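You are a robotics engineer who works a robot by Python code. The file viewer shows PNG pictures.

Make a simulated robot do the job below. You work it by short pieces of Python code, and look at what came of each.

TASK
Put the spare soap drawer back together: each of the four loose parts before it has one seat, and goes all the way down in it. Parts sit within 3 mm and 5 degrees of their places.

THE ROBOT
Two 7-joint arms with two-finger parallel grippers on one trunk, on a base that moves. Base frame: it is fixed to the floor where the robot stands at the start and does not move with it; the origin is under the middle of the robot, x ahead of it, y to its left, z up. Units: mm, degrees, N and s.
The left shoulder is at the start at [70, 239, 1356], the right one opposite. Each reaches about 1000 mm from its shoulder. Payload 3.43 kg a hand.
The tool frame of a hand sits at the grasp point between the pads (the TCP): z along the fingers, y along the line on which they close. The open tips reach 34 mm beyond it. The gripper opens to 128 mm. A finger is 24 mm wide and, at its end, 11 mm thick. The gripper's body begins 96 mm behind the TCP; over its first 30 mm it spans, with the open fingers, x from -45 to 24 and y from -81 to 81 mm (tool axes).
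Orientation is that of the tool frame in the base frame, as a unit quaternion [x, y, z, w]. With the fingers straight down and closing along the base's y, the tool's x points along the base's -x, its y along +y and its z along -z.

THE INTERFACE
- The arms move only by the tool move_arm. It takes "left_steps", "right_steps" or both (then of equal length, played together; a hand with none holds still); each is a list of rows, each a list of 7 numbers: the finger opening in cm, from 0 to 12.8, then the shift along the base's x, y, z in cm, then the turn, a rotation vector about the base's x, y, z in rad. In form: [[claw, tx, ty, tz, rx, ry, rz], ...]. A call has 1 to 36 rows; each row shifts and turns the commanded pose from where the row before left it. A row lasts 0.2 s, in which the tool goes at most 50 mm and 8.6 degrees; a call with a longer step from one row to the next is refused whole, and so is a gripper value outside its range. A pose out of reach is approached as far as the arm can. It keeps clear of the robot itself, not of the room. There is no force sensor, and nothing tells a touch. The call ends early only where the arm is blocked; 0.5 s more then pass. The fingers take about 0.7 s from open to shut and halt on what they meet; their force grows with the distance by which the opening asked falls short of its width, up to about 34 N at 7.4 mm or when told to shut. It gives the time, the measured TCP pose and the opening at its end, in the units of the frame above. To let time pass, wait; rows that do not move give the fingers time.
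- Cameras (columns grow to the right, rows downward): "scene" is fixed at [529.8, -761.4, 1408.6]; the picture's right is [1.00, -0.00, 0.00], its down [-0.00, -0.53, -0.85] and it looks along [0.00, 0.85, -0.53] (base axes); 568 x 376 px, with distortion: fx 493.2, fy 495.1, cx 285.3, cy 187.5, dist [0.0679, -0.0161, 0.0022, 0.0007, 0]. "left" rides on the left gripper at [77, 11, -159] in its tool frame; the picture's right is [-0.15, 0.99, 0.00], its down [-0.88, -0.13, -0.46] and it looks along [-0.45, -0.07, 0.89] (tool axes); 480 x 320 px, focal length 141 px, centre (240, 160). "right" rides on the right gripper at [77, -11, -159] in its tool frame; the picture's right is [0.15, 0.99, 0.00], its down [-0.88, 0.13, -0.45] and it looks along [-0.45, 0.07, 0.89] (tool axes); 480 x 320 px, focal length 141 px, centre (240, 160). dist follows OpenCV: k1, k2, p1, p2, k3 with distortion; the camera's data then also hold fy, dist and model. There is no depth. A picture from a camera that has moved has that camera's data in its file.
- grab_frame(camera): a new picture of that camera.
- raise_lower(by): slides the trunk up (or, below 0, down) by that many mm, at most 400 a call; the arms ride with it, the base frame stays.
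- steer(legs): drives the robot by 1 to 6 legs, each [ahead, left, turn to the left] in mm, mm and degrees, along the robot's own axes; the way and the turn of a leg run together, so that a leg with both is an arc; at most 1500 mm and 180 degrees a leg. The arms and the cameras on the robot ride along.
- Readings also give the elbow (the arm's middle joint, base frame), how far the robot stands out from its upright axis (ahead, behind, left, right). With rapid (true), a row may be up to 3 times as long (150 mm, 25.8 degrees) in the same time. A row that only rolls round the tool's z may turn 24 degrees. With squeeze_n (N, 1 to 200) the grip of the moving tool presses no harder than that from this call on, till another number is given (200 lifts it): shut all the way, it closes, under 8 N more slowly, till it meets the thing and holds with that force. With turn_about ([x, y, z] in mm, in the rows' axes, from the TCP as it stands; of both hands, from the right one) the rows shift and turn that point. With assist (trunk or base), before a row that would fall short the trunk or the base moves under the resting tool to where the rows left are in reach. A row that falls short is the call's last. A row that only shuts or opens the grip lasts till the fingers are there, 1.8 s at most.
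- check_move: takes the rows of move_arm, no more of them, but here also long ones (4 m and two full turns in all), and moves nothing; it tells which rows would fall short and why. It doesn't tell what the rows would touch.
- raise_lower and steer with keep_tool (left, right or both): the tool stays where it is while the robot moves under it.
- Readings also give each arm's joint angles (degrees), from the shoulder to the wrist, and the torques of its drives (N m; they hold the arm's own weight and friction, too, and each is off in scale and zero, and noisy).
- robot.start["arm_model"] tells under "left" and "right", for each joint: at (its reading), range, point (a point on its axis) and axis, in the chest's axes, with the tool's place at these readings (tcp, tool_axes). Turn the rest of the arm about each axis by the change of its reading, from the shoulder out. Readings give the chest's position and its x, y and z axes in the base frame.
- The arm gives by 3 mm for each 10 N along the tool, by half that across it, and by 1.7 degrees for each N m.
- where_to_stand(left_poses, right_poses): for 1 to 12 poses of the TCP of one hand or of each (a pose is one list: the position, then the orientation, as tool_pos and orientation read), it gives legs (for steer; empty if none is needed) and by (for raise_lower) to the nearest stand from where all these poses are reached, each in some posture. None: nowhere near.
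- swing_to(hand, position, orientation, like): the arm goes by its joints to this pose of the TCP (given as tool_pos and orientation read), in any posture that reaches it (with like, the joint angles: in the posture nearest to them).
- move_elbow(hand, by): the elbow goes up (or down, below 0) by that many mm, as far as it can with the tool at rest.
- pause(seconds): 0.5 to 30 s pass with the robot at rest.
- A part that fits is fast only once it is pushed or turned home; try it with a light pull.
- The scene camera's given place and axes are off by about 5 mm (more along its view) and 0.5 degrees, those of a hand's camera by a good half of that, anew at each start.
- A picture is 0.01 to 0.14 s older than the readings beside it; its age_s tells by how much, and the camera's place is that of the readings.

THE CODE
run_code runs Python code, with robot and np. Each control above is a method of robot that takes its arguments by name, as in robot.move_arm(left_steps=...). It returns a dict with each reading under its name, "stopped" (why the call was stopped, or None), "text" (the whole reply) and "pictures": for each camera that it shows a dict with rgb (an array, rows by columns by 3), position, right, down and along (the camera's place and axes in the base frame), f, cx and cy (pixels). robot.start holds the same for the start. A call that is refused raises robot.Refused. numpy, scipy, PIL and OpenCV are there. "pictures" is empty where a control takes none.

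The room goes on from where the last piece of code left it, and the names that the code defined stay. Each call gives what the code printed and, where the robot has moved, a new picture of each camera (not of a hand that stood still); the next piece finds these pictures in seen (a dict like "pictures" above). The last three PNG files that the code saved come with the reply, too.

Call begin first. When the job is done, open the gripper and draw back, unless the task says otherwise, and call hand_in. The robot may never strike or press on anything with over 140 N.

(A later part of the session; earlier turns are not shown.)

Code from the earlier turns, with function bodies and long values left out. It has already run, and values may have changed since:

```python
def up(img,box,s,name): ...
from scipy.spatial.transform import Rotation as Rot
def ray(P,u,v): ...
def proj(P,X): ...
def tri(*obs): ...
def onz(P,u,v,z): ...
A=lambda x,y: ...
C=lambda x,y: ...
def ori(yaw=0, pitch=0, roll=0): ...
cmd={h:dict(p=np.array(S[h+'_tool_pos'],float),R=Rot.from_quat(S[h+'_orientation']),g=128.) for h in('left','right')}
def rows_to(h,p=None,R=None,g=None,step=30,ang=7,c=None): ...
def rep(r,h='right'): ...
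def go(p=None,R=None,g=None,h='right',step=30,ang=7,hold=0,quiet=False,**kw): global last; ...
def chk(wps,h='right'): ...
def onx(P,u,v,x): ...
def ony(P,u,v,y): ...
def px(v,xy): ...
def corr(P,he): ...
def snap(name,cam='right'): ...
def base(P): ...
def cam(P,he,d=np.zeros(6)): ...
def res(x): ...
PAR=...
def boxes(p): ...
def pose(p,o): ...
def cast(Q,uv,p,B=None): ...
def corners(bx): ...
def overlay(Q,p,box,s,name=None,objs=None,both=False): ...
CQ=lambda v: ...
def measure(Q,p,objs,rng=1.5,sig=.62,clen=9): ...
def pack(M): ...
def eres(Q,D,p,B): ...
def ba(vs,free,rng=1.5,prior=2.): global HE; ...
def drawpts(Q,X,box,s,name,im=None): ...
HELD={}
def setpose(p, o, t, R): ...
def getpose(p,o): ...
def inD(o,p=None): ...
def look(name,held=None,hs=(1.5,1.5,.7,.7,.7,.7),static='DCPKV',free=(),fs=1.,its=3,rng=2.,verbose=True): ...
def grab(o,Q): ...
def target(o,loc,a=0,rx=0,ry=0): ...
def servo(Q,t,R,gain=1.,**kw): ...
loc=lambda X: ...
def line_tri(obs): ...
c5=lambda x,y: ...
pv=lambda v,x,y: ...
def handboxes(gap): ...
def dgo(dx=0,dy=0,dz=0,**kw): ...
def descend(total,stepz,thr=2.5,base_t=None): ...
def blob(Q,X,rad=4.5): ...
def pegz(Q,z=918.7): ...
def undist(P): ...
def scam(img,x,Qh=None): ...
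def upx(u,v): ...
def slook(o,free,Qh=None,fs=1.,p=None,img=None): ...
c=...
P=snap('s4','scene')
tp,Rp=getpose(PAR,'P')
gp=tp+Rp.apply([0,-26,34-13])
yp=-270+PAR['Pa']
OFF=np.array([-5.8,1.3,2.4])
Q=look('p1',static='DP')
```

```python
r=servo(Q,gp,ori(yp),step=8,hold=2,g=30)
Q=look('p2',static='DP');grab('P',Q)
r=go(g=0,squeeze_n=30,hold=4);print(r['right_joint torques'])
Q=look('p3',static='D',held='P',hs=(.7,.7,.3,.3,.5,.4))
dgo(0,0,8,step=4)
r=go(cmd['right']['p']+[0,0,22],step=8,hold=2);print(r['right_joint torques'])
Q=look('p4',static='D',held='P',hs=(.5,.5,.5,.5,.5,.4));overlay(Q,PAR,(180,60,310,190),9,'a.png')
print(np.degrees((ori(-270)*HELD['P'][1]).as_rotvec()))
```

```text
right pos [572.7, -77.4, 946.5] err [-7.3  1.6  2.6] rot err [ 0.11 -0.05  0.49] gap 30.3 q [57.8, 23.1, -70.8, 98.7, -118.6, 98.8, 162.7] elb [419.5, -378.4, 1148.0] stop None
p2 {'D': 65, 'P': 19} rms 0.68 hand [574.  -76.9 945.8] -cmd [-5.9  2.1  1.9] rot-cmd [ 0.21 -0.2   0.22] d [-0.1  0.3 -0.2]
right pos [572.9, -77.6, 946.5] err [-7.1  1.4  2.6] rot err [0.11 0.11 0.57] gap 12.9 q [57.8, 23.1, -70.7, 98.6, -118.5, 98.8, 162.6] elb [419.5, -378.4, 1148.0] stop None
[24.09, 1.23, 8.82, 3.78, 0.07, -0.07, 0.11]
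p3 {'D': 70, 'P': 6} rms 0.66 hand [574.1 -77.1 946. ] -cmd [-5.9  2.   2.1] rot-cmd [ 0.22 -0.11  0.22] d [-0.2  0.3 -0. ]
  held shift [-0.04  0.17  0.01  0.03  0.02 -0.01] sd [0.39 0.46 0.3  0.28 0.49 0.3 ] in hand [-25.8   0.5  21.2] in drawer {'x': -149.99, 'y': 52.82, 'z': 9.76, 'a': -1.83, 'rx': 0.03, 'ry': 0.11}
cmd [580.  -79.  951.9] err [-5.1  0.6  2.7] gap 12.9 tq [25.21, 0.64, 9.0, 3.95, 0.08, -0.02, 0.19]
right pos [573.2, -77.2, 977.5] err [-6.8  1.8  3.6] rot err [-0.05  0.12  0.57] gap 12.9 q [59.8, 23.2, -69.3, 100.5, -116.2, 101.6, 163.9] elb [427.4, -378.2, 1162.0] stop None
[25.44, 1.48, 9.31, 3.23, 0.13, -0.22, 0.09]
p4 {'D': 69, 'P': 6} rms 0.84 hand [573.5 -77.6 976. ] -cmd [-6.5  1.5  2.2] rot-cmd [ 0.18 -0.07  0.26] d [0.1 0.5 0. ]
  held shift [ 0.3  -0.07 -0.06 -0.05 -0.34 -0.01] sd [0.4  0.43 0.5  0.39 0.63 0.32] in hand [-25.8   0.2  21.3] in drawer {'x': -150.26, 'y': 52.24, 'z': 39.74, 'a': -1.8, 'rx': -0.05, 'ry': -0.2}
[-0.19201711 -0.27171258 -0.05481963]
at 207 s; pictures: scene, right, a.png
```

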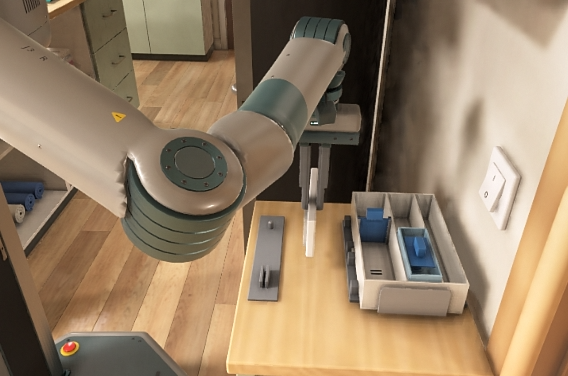

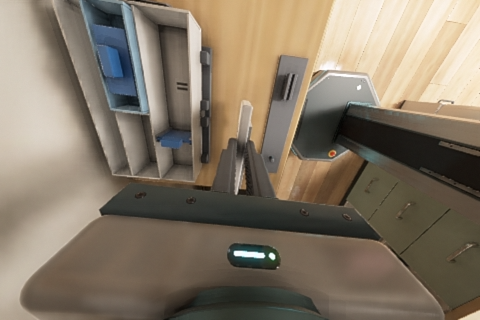

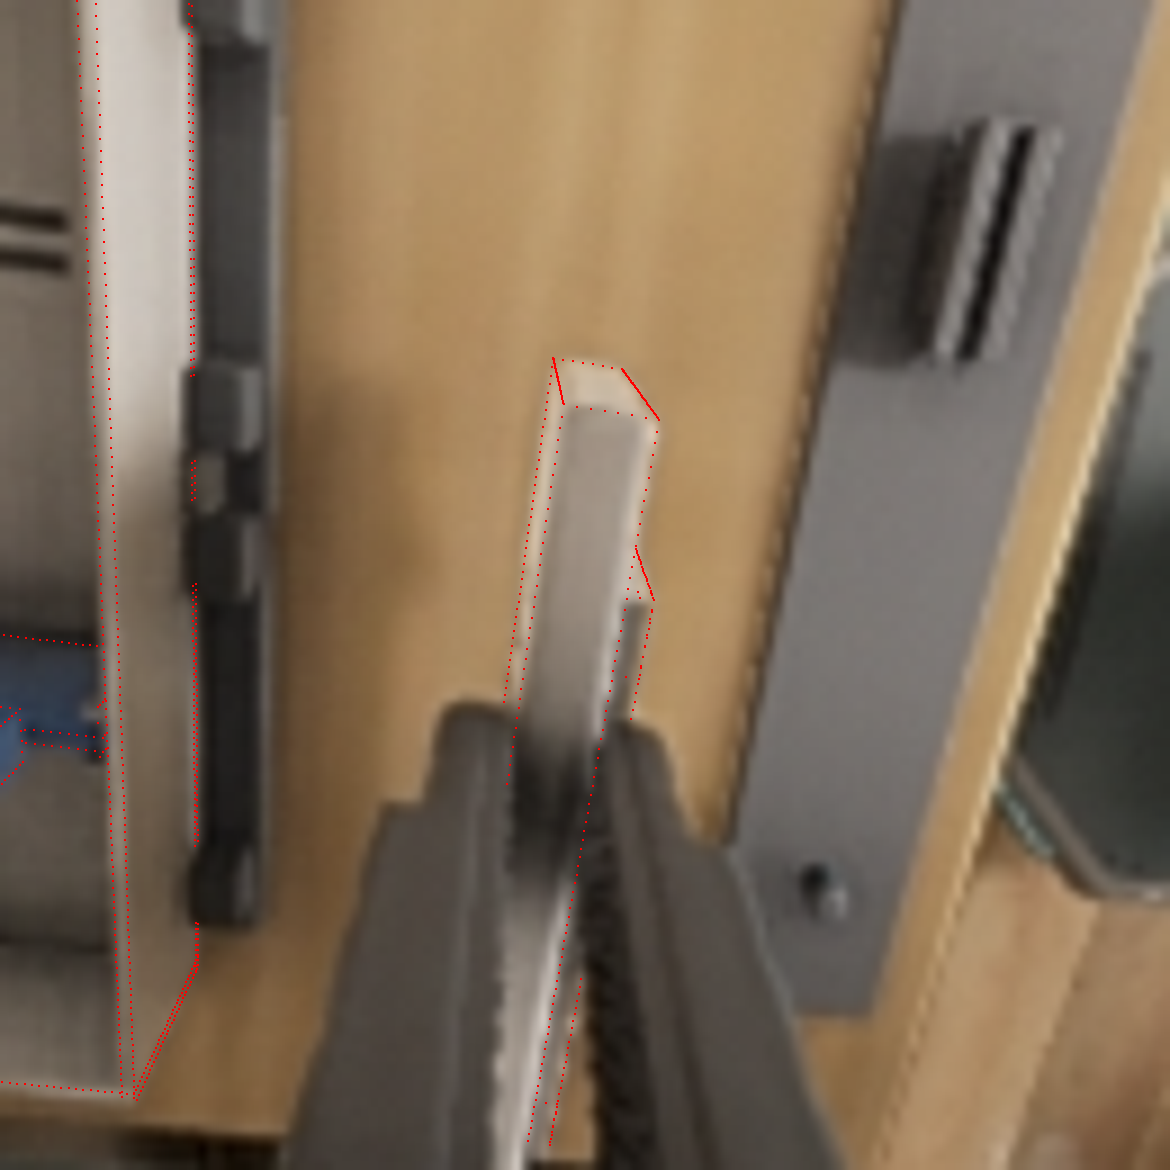

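```python
print('wall/frame foot',tri(pv('a12',377,240),pv('b5',475,625),pv('b4',487,843)),'frame front',onz(CQ('a12'),*px('a12',(385,52)),850.5), onz(CQ('b6'),*px('b6',(990,827)),850.5))
HELD['P']=(np.array([-25.8,0,21.3]),ori(-270).inv()*Rot.from_euler('x',-.15,degrees=True))
r=go(cmd['right']['p']+[0,0,60],step=12,quiet=True)
r=go(np.array([545,-170,1036])-OFF,step=15)
chk([(None,ori(-180)),(None,ori(-90)),(None,ori(PAR['Da']))])
r=go(R=ori(-180),ang=6,quiet=True);r=go(R=ori(-90),ang=6,quiet=True);r=go(R=ori(PAR['Da']),ang=6,hold=2)
Q=look('p5',static='D',held='P',hs=(.5,.3,.5,.4,.5,.3));overlay(Q,PAR,(180,60,310,190),9,'a.png')
```

```text
wall/frame foot (array([ 810.1, -287.3,  847. ]), [0.7, 0.1, 0.8]) frame front [ 804.8 -334.2  850.5] [820.6  63.  850.5]
right pos [543.5, -170.7, 1036.4] err [-7.3  0.6  2.8] rot err [0.11 0.11 0.57] gap 12.9 q [63.8, 36.5, -67.5, 113.1, -107.2, 103.3, 164.7] elb [402.9, -468.9, 1208.5] stop None
every row is in reach
right pos [544.7, -171.2, 1036.9] err [-6.1  0.1  3.3] rot err [-0.34  0.24  0.34] gap 12.9 q [79.2, 39.0, -88.3, 113.1, -99.8, 88.9, -103.5] elb [416.2, -483.9, 1286.4] stop None
p5 {'D': 5, 'P': 6} rms 0.65 hand [ 544.3 -171.1 1036.8] -cmd [-6.5  0.2  3.2] rot-cmd [-0.32  0.24  0.34] d [-0.1  0.1  0. ]
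  held shift [-0.19 -0.04 -0.09 -0.18  0.16 -0.02] sd [0.45 0.25 0.51 0.43 0.4  0.22] in hand [-25.6  -0.1  21.4] in drawer {'x': -149.83, 'y': -68.44, 'z': 100.22, 'a': -89.68, 'rx': -0.53, 'ry': 0.52}
at 222 s; pictures: scene, right, a.png
```

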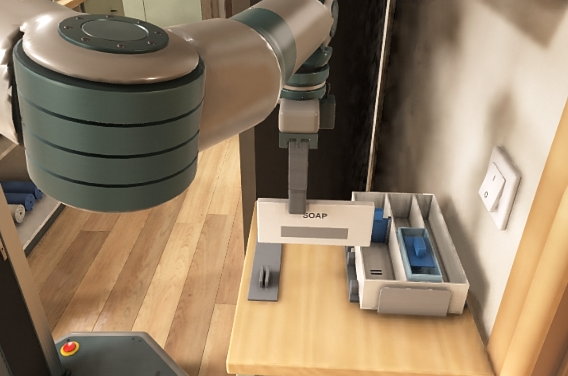

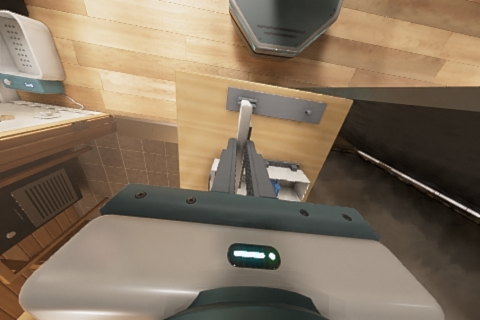

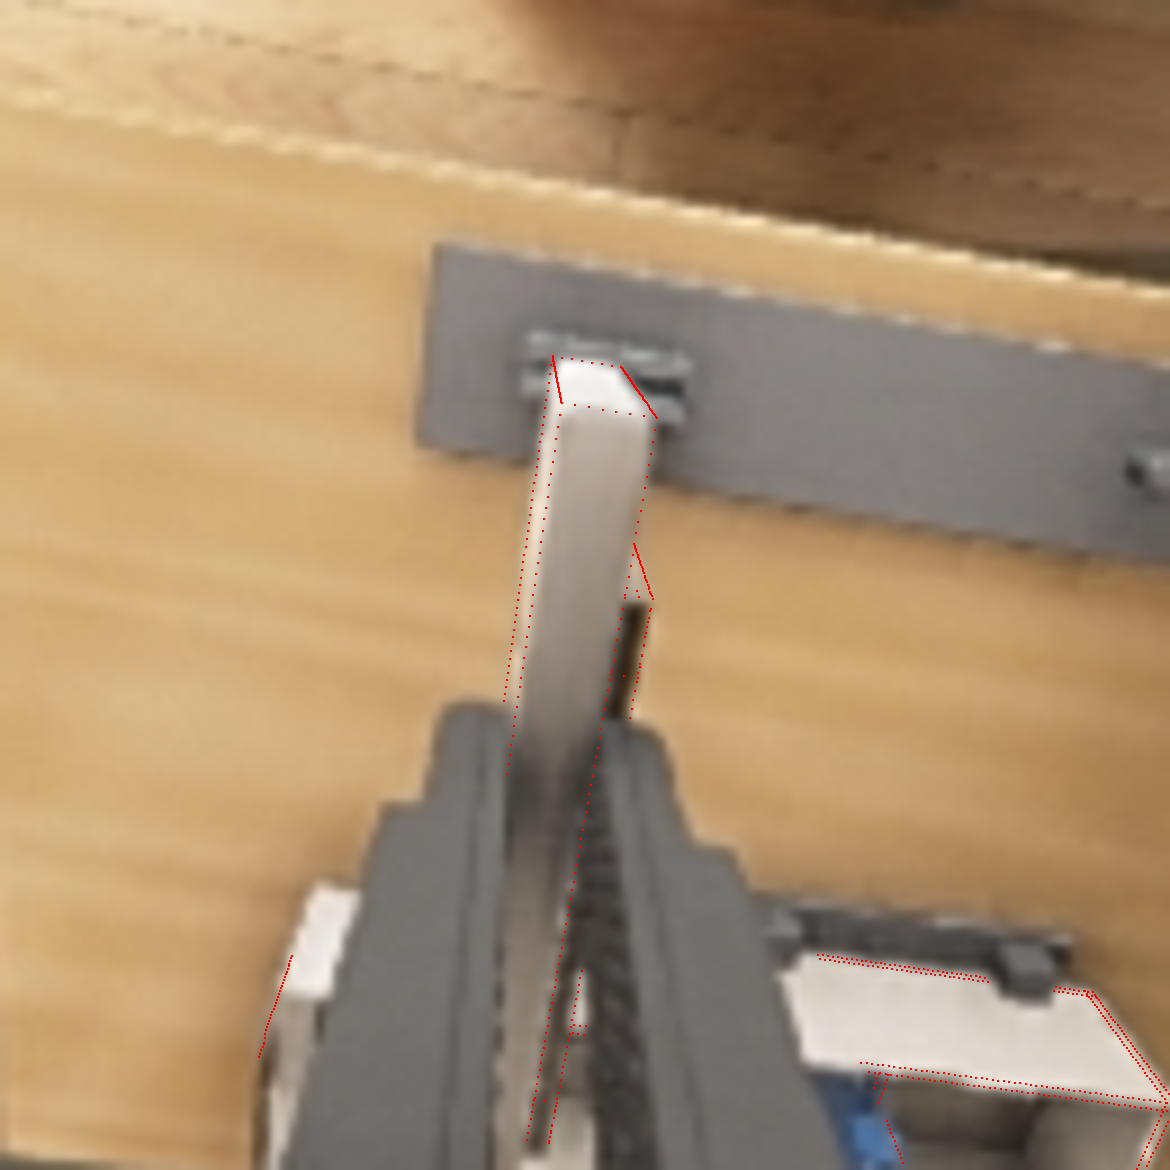

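```python
HELD['P']=(np.array([-25.8,0,21.3]),ori(-270).inv()*Rot.from_euler('x',-.15,degrees=True))
td,Rd=getpose(PAR,'D')
yP=-PAR['DL']/2-PAR['Rd']-.5-PAR['Pt']/2
t,R=target('P',[0,yP-5,74-7.6+8],a=-90);print(t,yP)
OFF=np.array([-6.,1.,2.6])
r=go(np.array([535,t[1]+5,1036])-OFF,R,step=15)
r=go(np.array([560,t[1]+4,t[2]])-OFF,step=15)
r=robot.move_elbow(hand='right',by=1215-r['right_elbow'][2]);last=r;rep(r)
r=go(t+[-25,1,0]-OFF,step=15,hold=1)
Q=look('p6',static='D',held='P',hs=(.3,.2,.3,.3,.3,.2))
t,R=target('P',[0,yP-5,74-7.6+8],a=-90)
r=servo(Q,t,R,step=6,hold=2);print(r['right_joint torques'])
Q=look('p7',static='D',held='P',hs=(.3,.2,.3,.3,.3,.2));overlay(Q,PAR,(210,85,300,185),11,'a.png');up(Q['rgb'],(210,85,300,185),11,'b.png')
Qs,p=slook('P',['Px','Pz','Pry'],Q,fs=2.);print(inD('P',p));overlay(Qs,p,(345,215,490,335),8,'c.png')
```

```text
[ 690.05682466 -248.75714056 1010.72455381] -133.73182958757897
right pos [533.8, -245.4, 1035.7] err [-7.2 -0.6  2.3] rot err [-0.12 -0.19  0.34] gap 12.9 q [78.5, 49.0, -87.8, 116.3, -100.1, 87.6, -110.1] elb [370.8, -539.0, 1293.5] stop None
right pos [558.6, -245.0, 1011.1] err [-7.4  0.8  3. ] rot err [-0.11 -0.08  0.34] gap 12.9 q [76.7, 47.0, -88.4, 110.6, -101.9, 85.6, -113.5] elb [381.1, -532.3, 1282.2] stop None
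right pos [558.5, -244.9, 1011.0] err [-7.5  0.9  2.9] rot err [-0.11 -0.08  0.34] gap 12.9 q [64.6, 45.5, -71.8, 110.6, -107.1, 95.6, -116.2] elb [366.0, -524.0, 1227.6] stop None
right pos [664.0, -248.6, 1011.0] err [-7.1  0.2  2.9] rot err [-0.11 -0.08  0.34] gap 12.9 q [69.1, 37.3, -72.2, 88.2, -107.2, 93.9, -129.8] elb [405.4, -473.3, 1236.2] stop None
p6 {'D': 45, 'P': 6} rms 0.79 hand [ 663.4 -248.2 1011. ] -cmd [-7.7  0.5  2.9] rot-cmd [-0.1  -0.12  0.06] d [-0.3 -0.1  0.2]
  held shift [-0.11  0.01 -0.02 -0.04  0.12 -0.03] sd [0.28 0.17 0.3  0.3  0.26 0.16] in hand [-25.7   0.   21.3] in drawer {'x': -26.73, 'y': -139.53, 'z': 74.76, 'a': -89.97, 'rx': -0.15, 'ry': 0.0}
right pos [691.2, -249.6, 1010.3] err [-6.6 -0.3  2.5] rot err [-0.37 -0.07  0.48] gap 12.9 q [70.3, 34.8, -72.4, 81.7, -107.3, 93.2, -133.6] elb [421.7, -457.6, 1240.7] stop None
[28.4, 2.65, 9.61, 2.42, 0.02, -0.06, 0.17]
p7 {'D': 46, 'P': 4} rms 0.67 hand [ 691.3 -249.  1010.7] -cmd [-6.5  0.3  2.9] rot-cmd [-0.35 -0.09  0.32] d [0.3 0.1 0.1]
  held shift [-0.05  0.05  0.    0.    0.07 -0.05] sd [0.26 0.18 0.3  0.3  0.25 0.17] in hand [-25.6   0.1  21.3] in drawer {'x': 1.1, 'y': -138.83, 'z': 74.36, 'a': -89.79, 'rx': -0.24, 'ry': 0.08}
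scene 33 {'Px': (1.71, 0.19), 'Pz': (-0.26, 0.13), 'Pry': (0.06, 0.15)}
{'x': 2.81, 'y': -138.75, 'z': 74.1, 'a': -89.79, 'rx': -0.25, 'ry': 0.14}
at 230 s; pictures: scene, right, a.png, b.png, c.png
```

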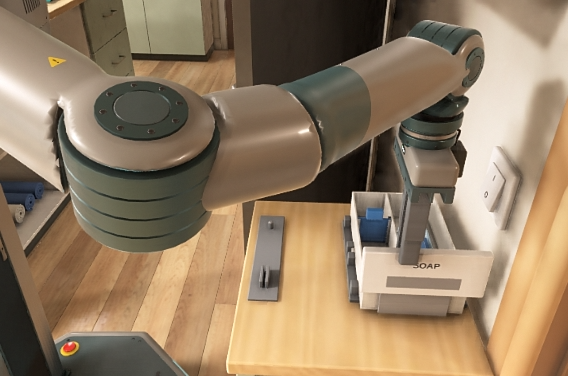

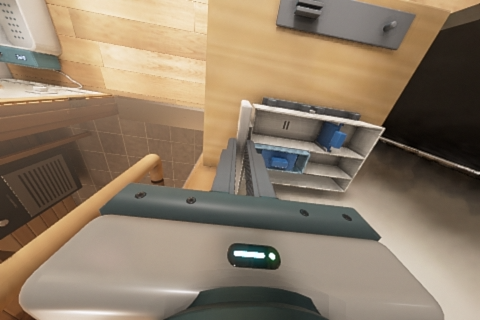

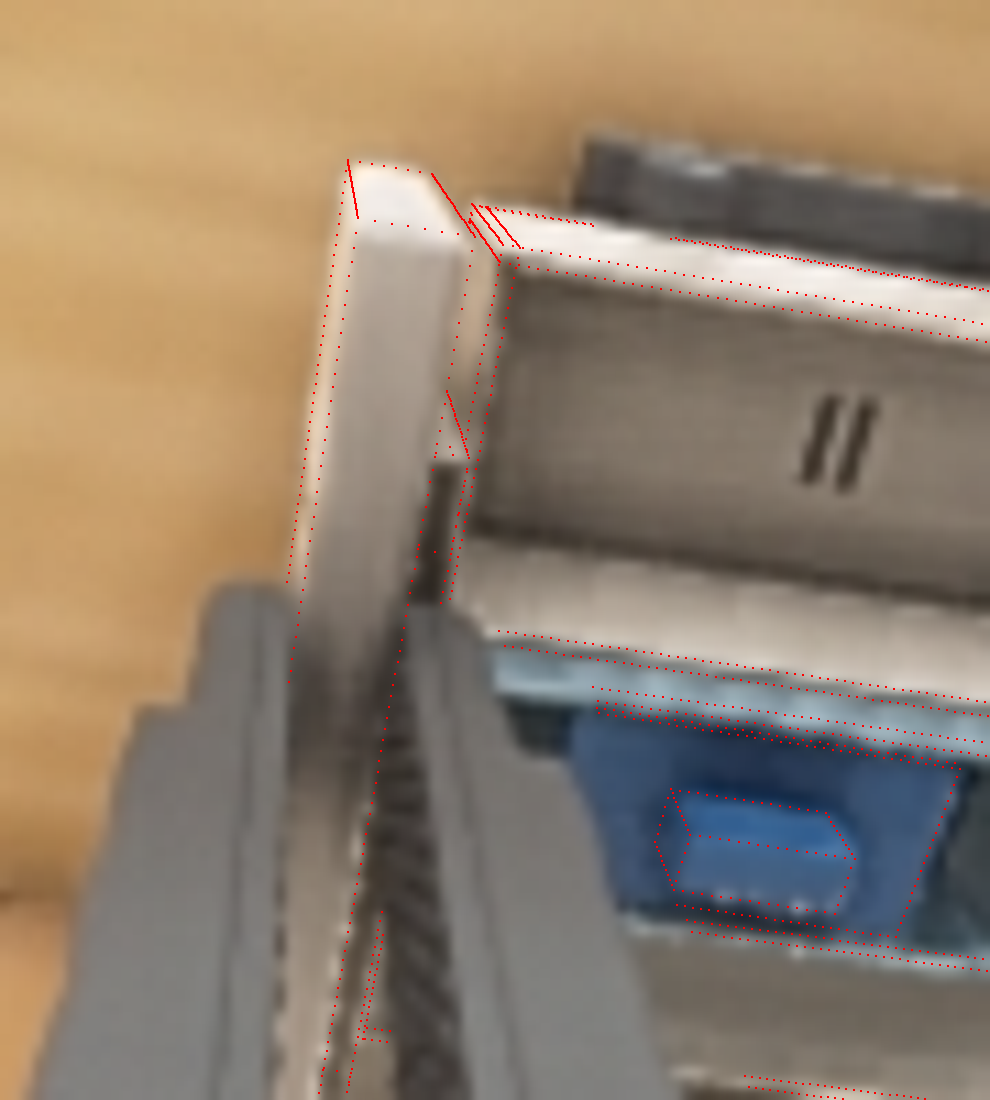

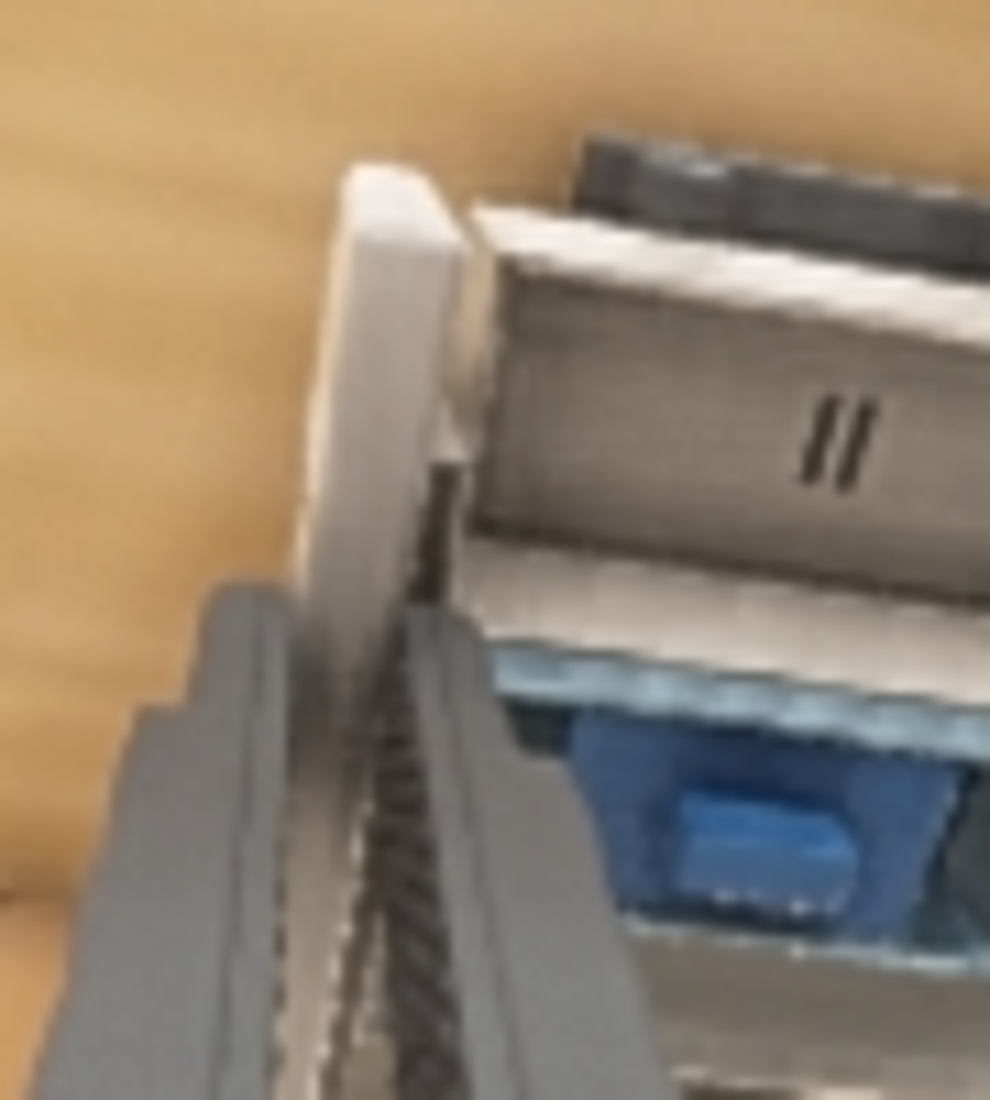

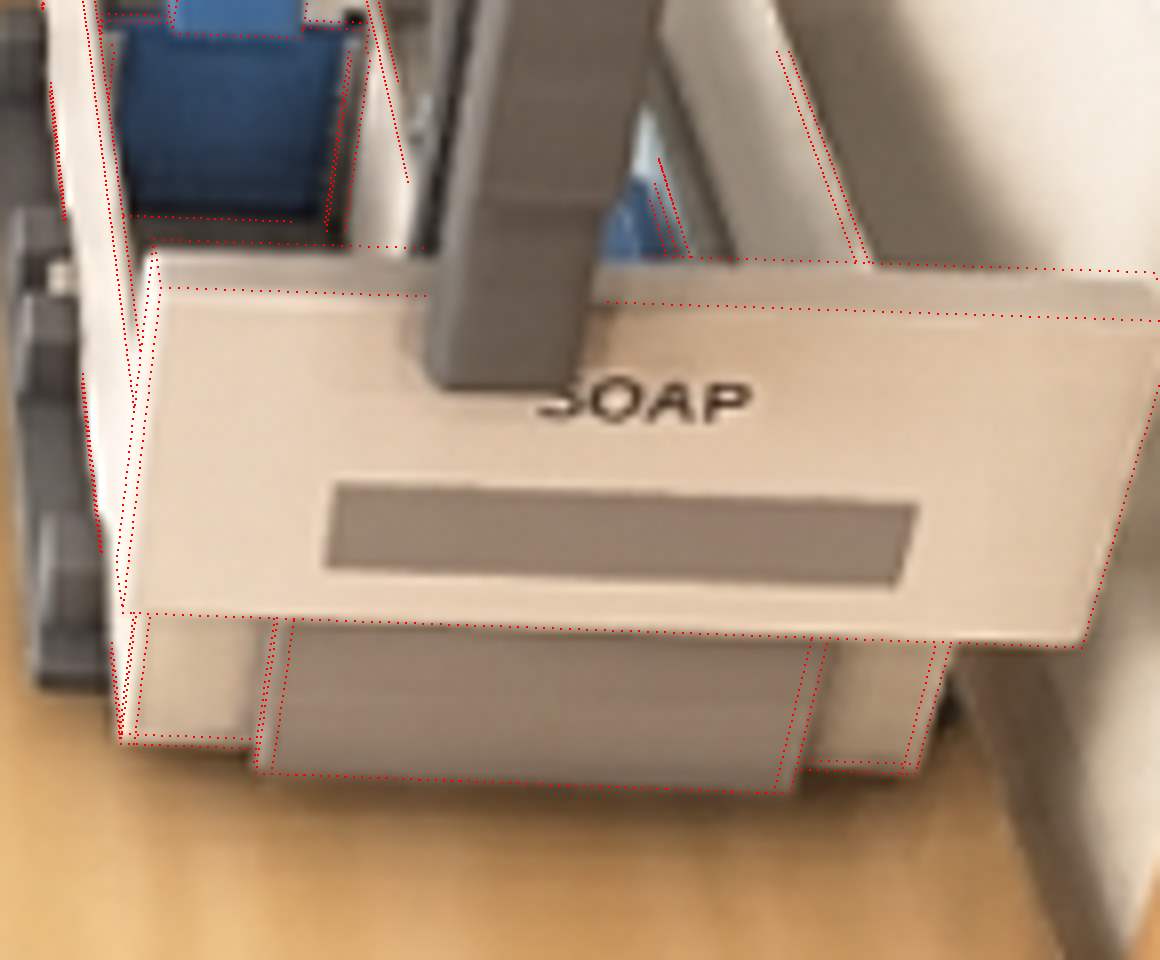

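```python
tp,Rp=getpose(PAR,'P');nrm=Rp.apply([1,0,0]);pl=tp+nrm*PAR['Pt']/2
cs=[]
for x,y in[(335,482),(918,504),(898,588),(325,567)]:
    o,d=ray(Qs,345+x/8-.5,215+y/8-.5);cs.append(loc(o+d*((pl-o)@nrm)/(d@nrm)))
print(np.array(cs),np.mean(cs,0))
xb=.7
t,R=target('P',[-xb,yP-2.5,74-7.6+4],a=-90,rx=.1)
r=servo(Q,t,R,step=3,hold=2);print(r['right_joint torques'])
Q=look('p8',static='D',held='P',hs=(.1,.1,.1,.1,.1,.1))
t,R=target('P',[-xb,yP,74-7.6+4],a=-90,rx=.1)
r=servo(Q,t,R,step=2,hold=2);print(r['right_joint torques'])
Q=look('p9',static='D',held='P',hs=(.1,.1,.1,.1,.1,.1));overlay(Q,PAR,(210,85,300,185),11,'a.png')
Qs,p=slook('P',['Px','Pz','Pry'],Q,fs=2.);print(inD('P',p));overlay(Qs,p,(345,215,500,335),8,'c.png')
```

```text
[[ -47.7 -145.6   32.6]
 [  52.4 -145.3   31.9]
 [  52.6 -145.4   12.4]
 [ -47.2 -145.7   12.8]] [   2.525 -145.5     22.425]
right pos [690.1, -245.9, 1006.8] err [-6.   0.8  3. ] rot err [-0.02  0.13  0.58] gap 12.9 q [69.9, 34.7, -72.3, 81.8, -107.2, 92.7, -133.5] elb [419.5, -458.6, 1237.7] stop None
[27.06, 2.81, 9.48, 1.85, 0.04, -0.21, 0.08]
p8 {'D': 47, 'P': 5} rms 0.64 hand [ 690.  -245.4 1006.7] -cmd [-6.1  1.2  3. ] rot-cmd [-0.11  0.1   0.49] d [-0.  -0.6 -0.1]
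  held shift [-0.01  0.   -0.   -0.    0.01 -0.  ] sd [0.1  0.09 0.1  0.1  0.1  0.09] in hand [-25.6   0.1  21.3] in drawer {'x': -0.39, 'y': -135.12, 'z': 70.4, 'a': -89.83, 'rx': 0.32, 'ry': 0.21}
right pos [689.4, -244.6, 1005.5] err [-6.4  0.5  1.8] rot err [ 0.19 -0.24  0.29] gap 12.9 q [69.7, 34.9, -72.3, 82.4, -107.5, 92.5, -132.6] elb [418.2, -458.4, 1238.3] stop None
[27.13, 3.71, 9.71, 2.2, 0.16, -0.15, 0.11]
p9 {'D': 50, 'P': 5} rms 0.65 hand [ 688.6 -244.3 1005.8] -cmd [-7.2  0.8  2.2] rot-cmd [ 0.16 -0.19  0.1 ] d [-0.7 -0.2  0.1]
  held shift [-0. -0. -0. -0.  0.  0.] sd [0.1  0.09 0.1  0.1  0.09 0.09] in hand [-25.6   0.1  21.3] in drawer {'x': -1.71, 'y': -134.32, 'z': 69.72, 'a': -90.38, 'rx': 0.39, 'ry': -0.27}
scene 35 {'Px': (2.29, 0.19), 'Pz': (-0.21, 0.14), 'Pry': (-0.01, 0.16)}
{'x': 0.57, 'y': -134.2, 'z': 69.51, 'a': -90.38, 'rx': 0.39, 'ry': -0.28}
at 232 s; pictures: scene, right, a.png, c.png
```

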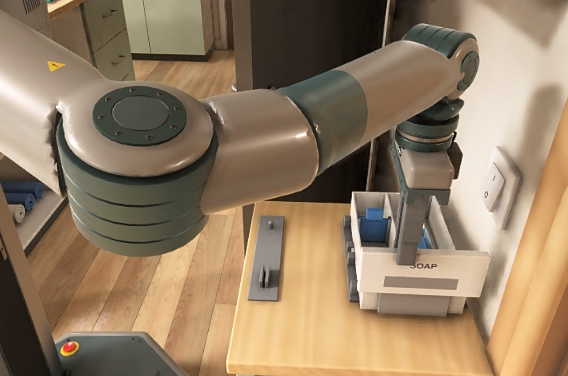

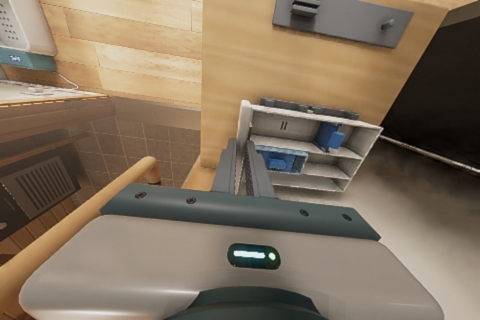

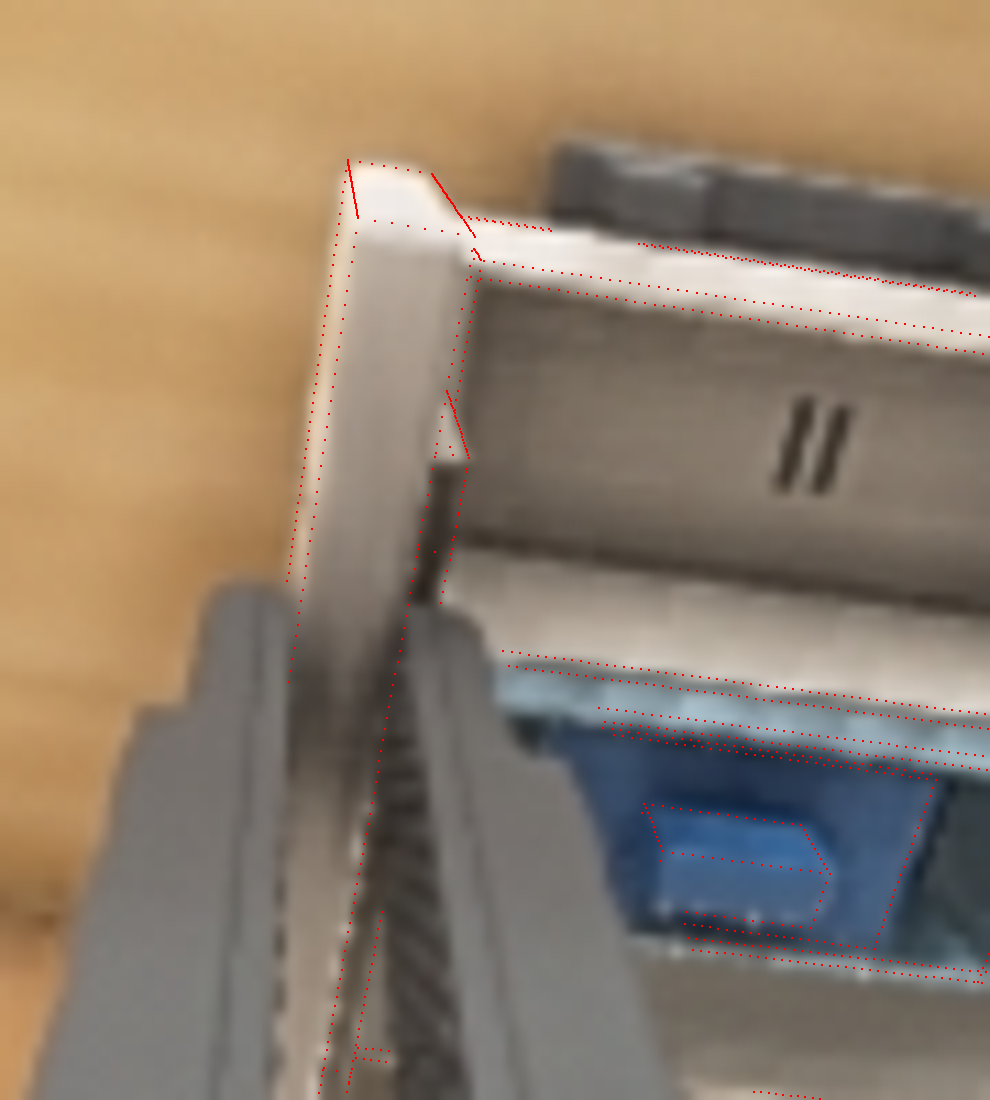

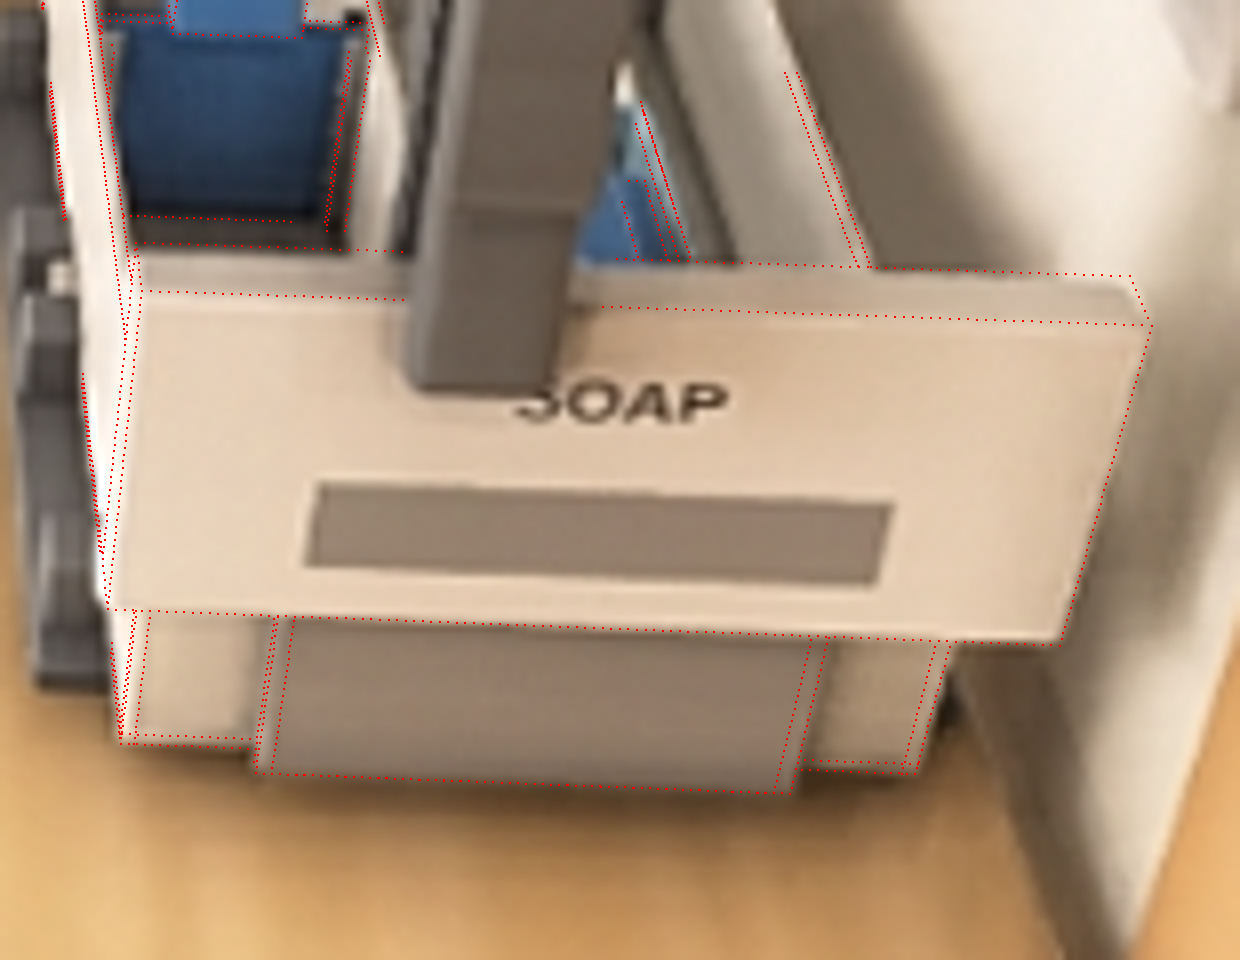

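```python
r=go(R=Rot.from_euler('z',.3,degrees=True)*cmd['right']['R'],quiet=True)
dgo(.4,0,0)
c=descend(15,1.25,thr=2.)
Q=look('p10',static='D',held='P',hs=(.3,.2,.5,.3,.3,.2));overlay(Q,PAR,(210,85,300,185),11,'a.png')
Qs,p=slook('P',['Px','Pz','Pry'],Q,fs=2.);print(inD('P',p));overlay(Qs,p,(345,215,500,335),8,'c.png')
```

```text
cmd [ 696.2 -245.1 1003.7] err [-6.7  0.4  1.7] gap 12.9 tq [27.78, 3.35, 9.62, 2.26, 0.04, -0.13, 0.13]
cmd [ 696.2 -245.1 1002.4] err [-6.4  0.9  3.2] gap 12.9 tq [27.65, 3.68, 9.58, 2.06, 0.14, -0.21, 0.12]
cmd [ 696.2 -245.1 1001.2] err [-6.3  1.   2.8] gap 12.9 tq [27.14, 2.86, 9.42, 2.03, -0.04, -0.21, 0.09]
cmd [ 696.2 -245.1  999.9] err [-6.2  1.3  3.6] gap 12.9 tq [27.09, 2.82, 9.33, 1.99, -0.04, -0.21, 0.1]
cmd [ 696.2 -245.1  998.7] err [-5.8  0.4  3.3] gap 12.9 tq [27.06, 3.72, 9.42, 2.09, -0.03, -0.21, 0.12]
cmd [ 696.2 -245.1  997.4] err [-5.6  1.2  2.3] gap 12.9 tq [27.11, 2.93, 9.39, 1.97, -0.02, -0.21, 0.09]
cmd [ 696.2 -245.1  996.2] err [-6.4  0.2  2.6] gap 12.9 tq [26.97, 3.84, 9.61, 1.96, 0.14, -0.21, 0.1]
cmd [ 696.2 -245.1  994.9] err [-6.1  1.7  3. ] gap 12.9 tq [27.02, 2.8, 9.46, 2.08, -0.04, -0.21, 0.14]
cmd [ 696.2 -245.1  993.7] err [-7.1  0.6  3.1] gap 12.9 tq [27.03, 3.66, 9.69, 2.01, 0.14, -0.22, 0.09]
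cmd [ 696.2 -245.1  992.4] err [-6.1  0.7  4.7] gap 12.9 tq [27.1, 2.88, 9.37, 2.0, -0.03, -0.2, 0.09]
cmd [ 696.2 -245.1  991.2] err [-6.6  2.   3. ] gap 12.9 tq [26.93, 3.71, 9.77, 2.04, 0.15, -0.25, 0.09]
cmd [ 696.2 -245.1  989.9] err [-6.5  1.6  4. ] gap 12.9 tq [27.13, 2.8, 9.4, 2.07, -0.04, -0.22, 0.11]
cmd [ 696.2 -245.1  988.7] err [-6.5  1.6  5.1] gap 12.9 tq [27.4, 3.2, 9.59, 2.39, 0.04, -0.13, 0.14]
no contact
p10 {'D': 45, 'P': 5} rms 0.64 hand [ 688.9 -244.4  993. ] -cmd [-7.3  0.8  4.3] rot-cmd [ 0.08 -0.07  0.22] d [-0.6 -0.5 -0.6]
  held shift [-0.02 -0.01 -0.03 -0.03  0.02 -0.  ] sd [0.26 0.17 0.5  0.3  0.24 0.16] in hand [-25.6   0.   21.3] in drawer {'x': -1.41, 'y': -134.17, 'z': 56.79, 'a': -89.97, 'rx': 0.27, 'ry': -0.14}
scene 32 {'Px': (2.25, 0.22), 'Pz': (-0.58, 0.13), 'Pry': (-0.2, 0.16)}
{'x': 0.83, 'y': -134.06, 'z': 56.21, 'a': -89.97, 'rx': 0.28, 'ry': -0.34}
at 240 s; pictures: scene, right, a.png, c.png
```

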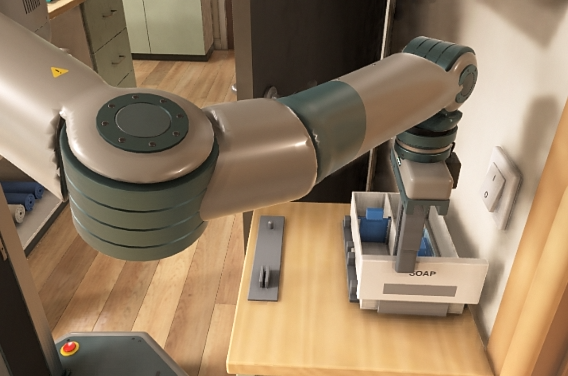

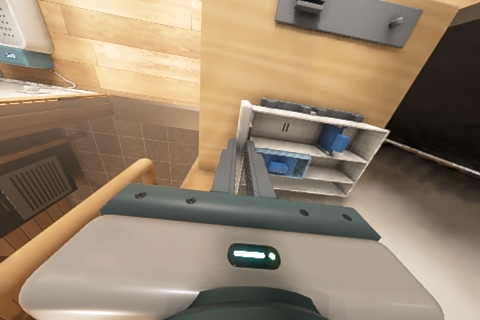

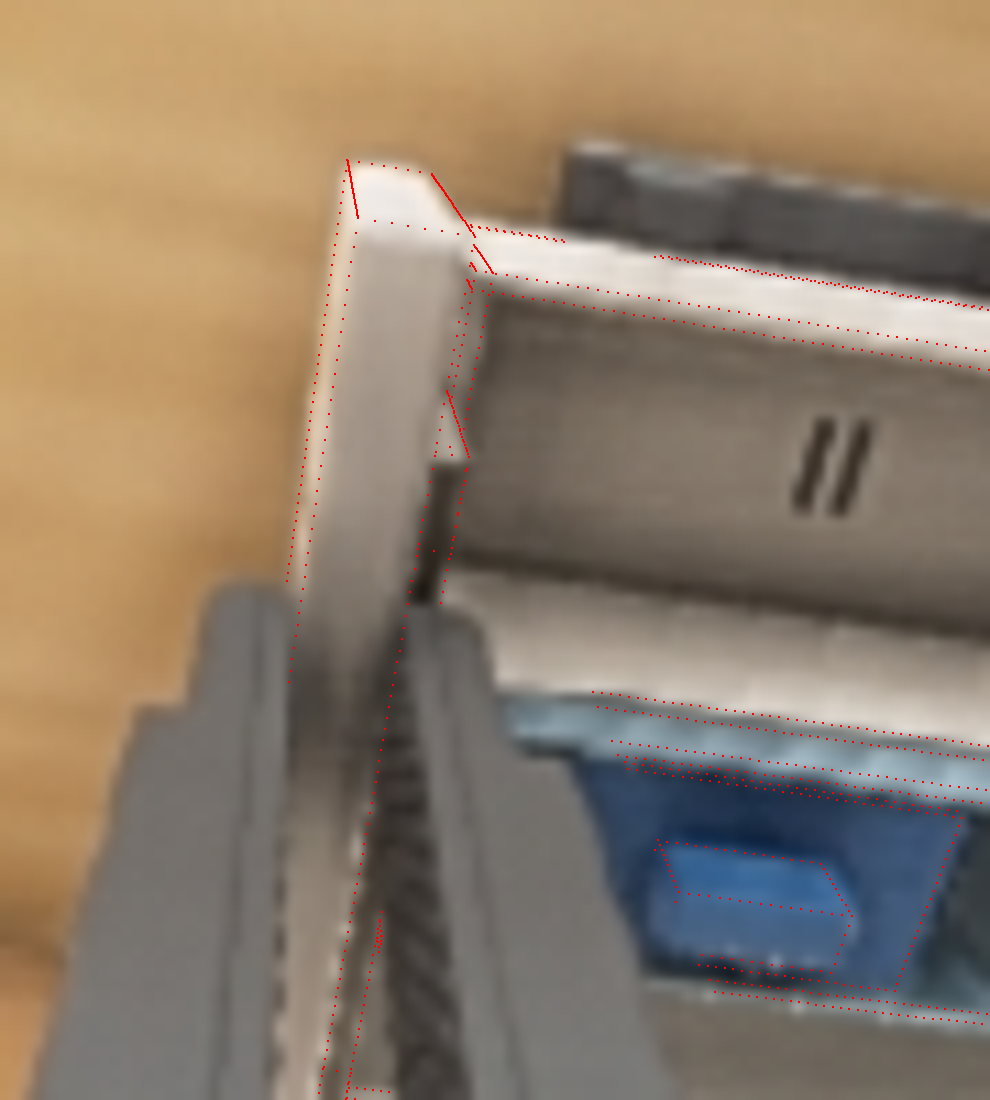

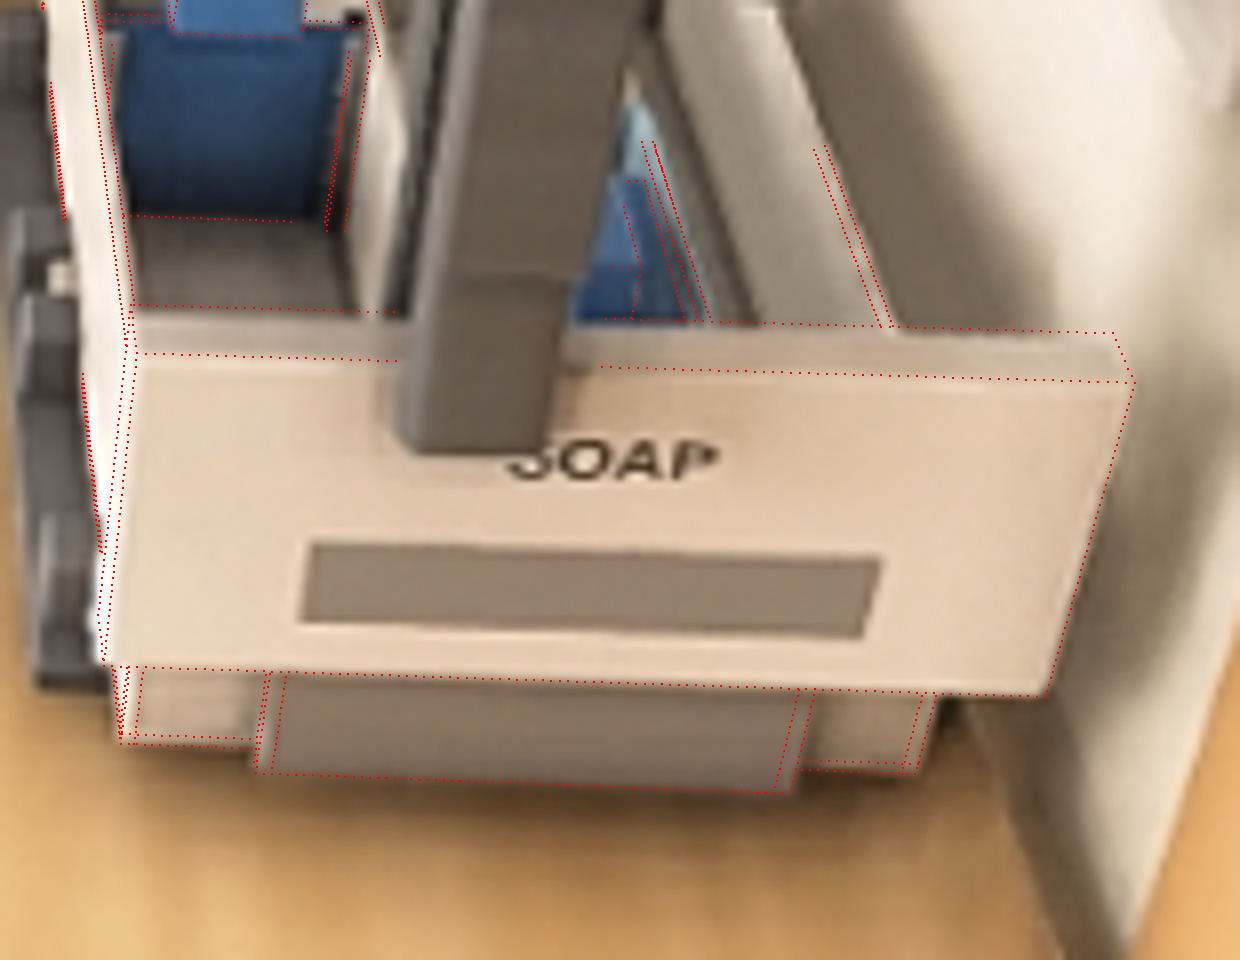

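```python
c=descend(33,3,thr=2.2)
if c is None: c=descend(11,1.1,thr=2.2)
Q=look('p11',static='D',held='P',hs=(.3,.2,.5,.3,.3,.2));overlay(Q,PAR,(210,85,300,185),11,'a.png')
Qs,p=slook('P',['Px','Pz','Pry'],Q,fs=2.);print(inD('P',p));overlay(Qs,p,(345,215,500,335),8,'c.png')
```

```text
cmd [ 696.2 -245.1  985.7] err [-6.4  1.1  4.2] gap 12.9 tq [27.1, 2.77, 9.46, 2.29, 0.03, -0.29, 0.14]
cmd [ 696.2 -245.1  982.7] err [-5.8  0.7  4.7] gap 12.9 tq [27.06, 2.84, 9.31, 2.03, -0.03, -0.23, 0.17]
cmd [ 696.2 -245.1  979.7] err [-6.6  0.9  3.8] gap 12.9 tq [26.79, 2.92, 9.41, 2.37, -0.04, -0.23, 0.18]
cmd [ 696.2 -245.1  976.7] err [-6.9  1.4  4. ] gap 12.9 tq [26.99, 3.87, 9.62, 2.16, 0.16, -0.22, 0.09]
cmd [ 696.2 -245.1  973.7] err [-6.4  1.   2.5] gap 12.9 tq [27.02, 3.13, 9.34, 2.26, -0.03, -0.23, 0.14]
cmd [ 696.2 -245.1  970.7] err [-7.6  0.2  4.7] gap 12.9 tq [26.94, 2.71, 9.24, 2.26, -0.02, -0.23, 0.11]
cmd [ 696.2 -245.1  967.7] err [-6.3  0.7  4.4] gap 12.9 tq [26.87, 3.01, 9.35, 2.15, -0.03, -0.22, 0.15]
cmd [ 696.2 -245.1  964.7] err [-6.6  2.   3.5] gap 12.9 tq [26.85, 3.92, 9.33, 2.0, 0.01, -0.25, 0.07]
cmd [ 696.2 -245.1  961.7] err [-7.8  1.3  2.6] gap 12.9 tq [26.9, 3.84, 9.56, 2.59, 0.21, -0.21, 0.08]
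cmd [ 696.2 -245.1  958.7] err [-7.3  0.5  2.7] gap 12.9 tq [27.04, 3.03, 9.23, 2.3, 0.02, -0.21, 0.09]
cmd [ 696.2 -245.1  955.7] err [-5.5  0.1  2.9] gap 12.9 tq [26.88, 3.48, 9.23, 2.2, -0.05, -0.17, 0.11]
no contact
cmd [ 696.2 -245.1  954.6] err [-6.   0.6  3.8] gap 12.9 tq [26.96, 3.35, 9.25, 2.28, -0.02, -0.21, 0.14]
cmd [ 696.2 -245.1  953.5] err [-6.3  2.2  3.8] gap 12.9 tq [26.86, 3.85, 9.32, 2.21, 0.09, -0.25, 0.08]
cmd [ 696.2 -245.1  952.4] err [-6.9  1.6  3.5] gap 12.9 tq [26.87, 3.14, 9.13, 2.21, -0.03, -0.2, 0.14]
cmd [ 696.2 -245.1  951.3] err [-6.6 -0.5  4.6] gap 12.9 tq [26.97, 4.04, 9.42, 2.21, 0.06, -0.22, 0.09]
cmd [ 696.2 -245.1  950.2] err [-6.5 -0.5  5.3] gap 12.9 tq [26.99, 3.04, 9.02, 2.12, 0.06, -0.15, 0.1]
cmd [ 696.2 -245.1  949.1] err [-6.5 -0.4  6.3] gap 12.9 tq [25.13, 4.16, 8.57, 1.79, -0.14, -0.22, 0.08]
cmd [ 696.2 -245.1  948. ] err [-6.4 -0.4  7.4] gap 12.9 tq [24.54, 2.47, 7.63, 1.96, 0.05, -0.37, 0.14]
contact after 7.699999999999999
p11 {'D': 54, 'P': 3} rms 0.61 hand [ 689.  -245.   954.4] -cmd [-7.2  0.1  6.4] rot-cmd [ 0.18 -0.07  0.19] d [-0.4 -0.3 -0.6]
  held shift [-0.01  0.   -0.    0.    0.01 -0.  ] sd [0.26 0.18 0.5  0.3  0.24 0.16] in hand [-25.6   0.   21.3] in drawer {'x': -1.34, 'y': -134.83, 'z': 18.19, 'a': -89.99, 'rx': 0.37, 'ry': -0.13}
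scene 35 {'Px': (2.04, 0.21), 'Pz': (0.11, 0.13), 'Pry': (-0.03, 0.15)}
{'x': 0.7, 'y': -134.72, 'z': 18.31, 'a': -89.99, 'rx': 0.37, 'ry': -0.16}
at 252 s; pictures: scene, right, a.png, c.png
```

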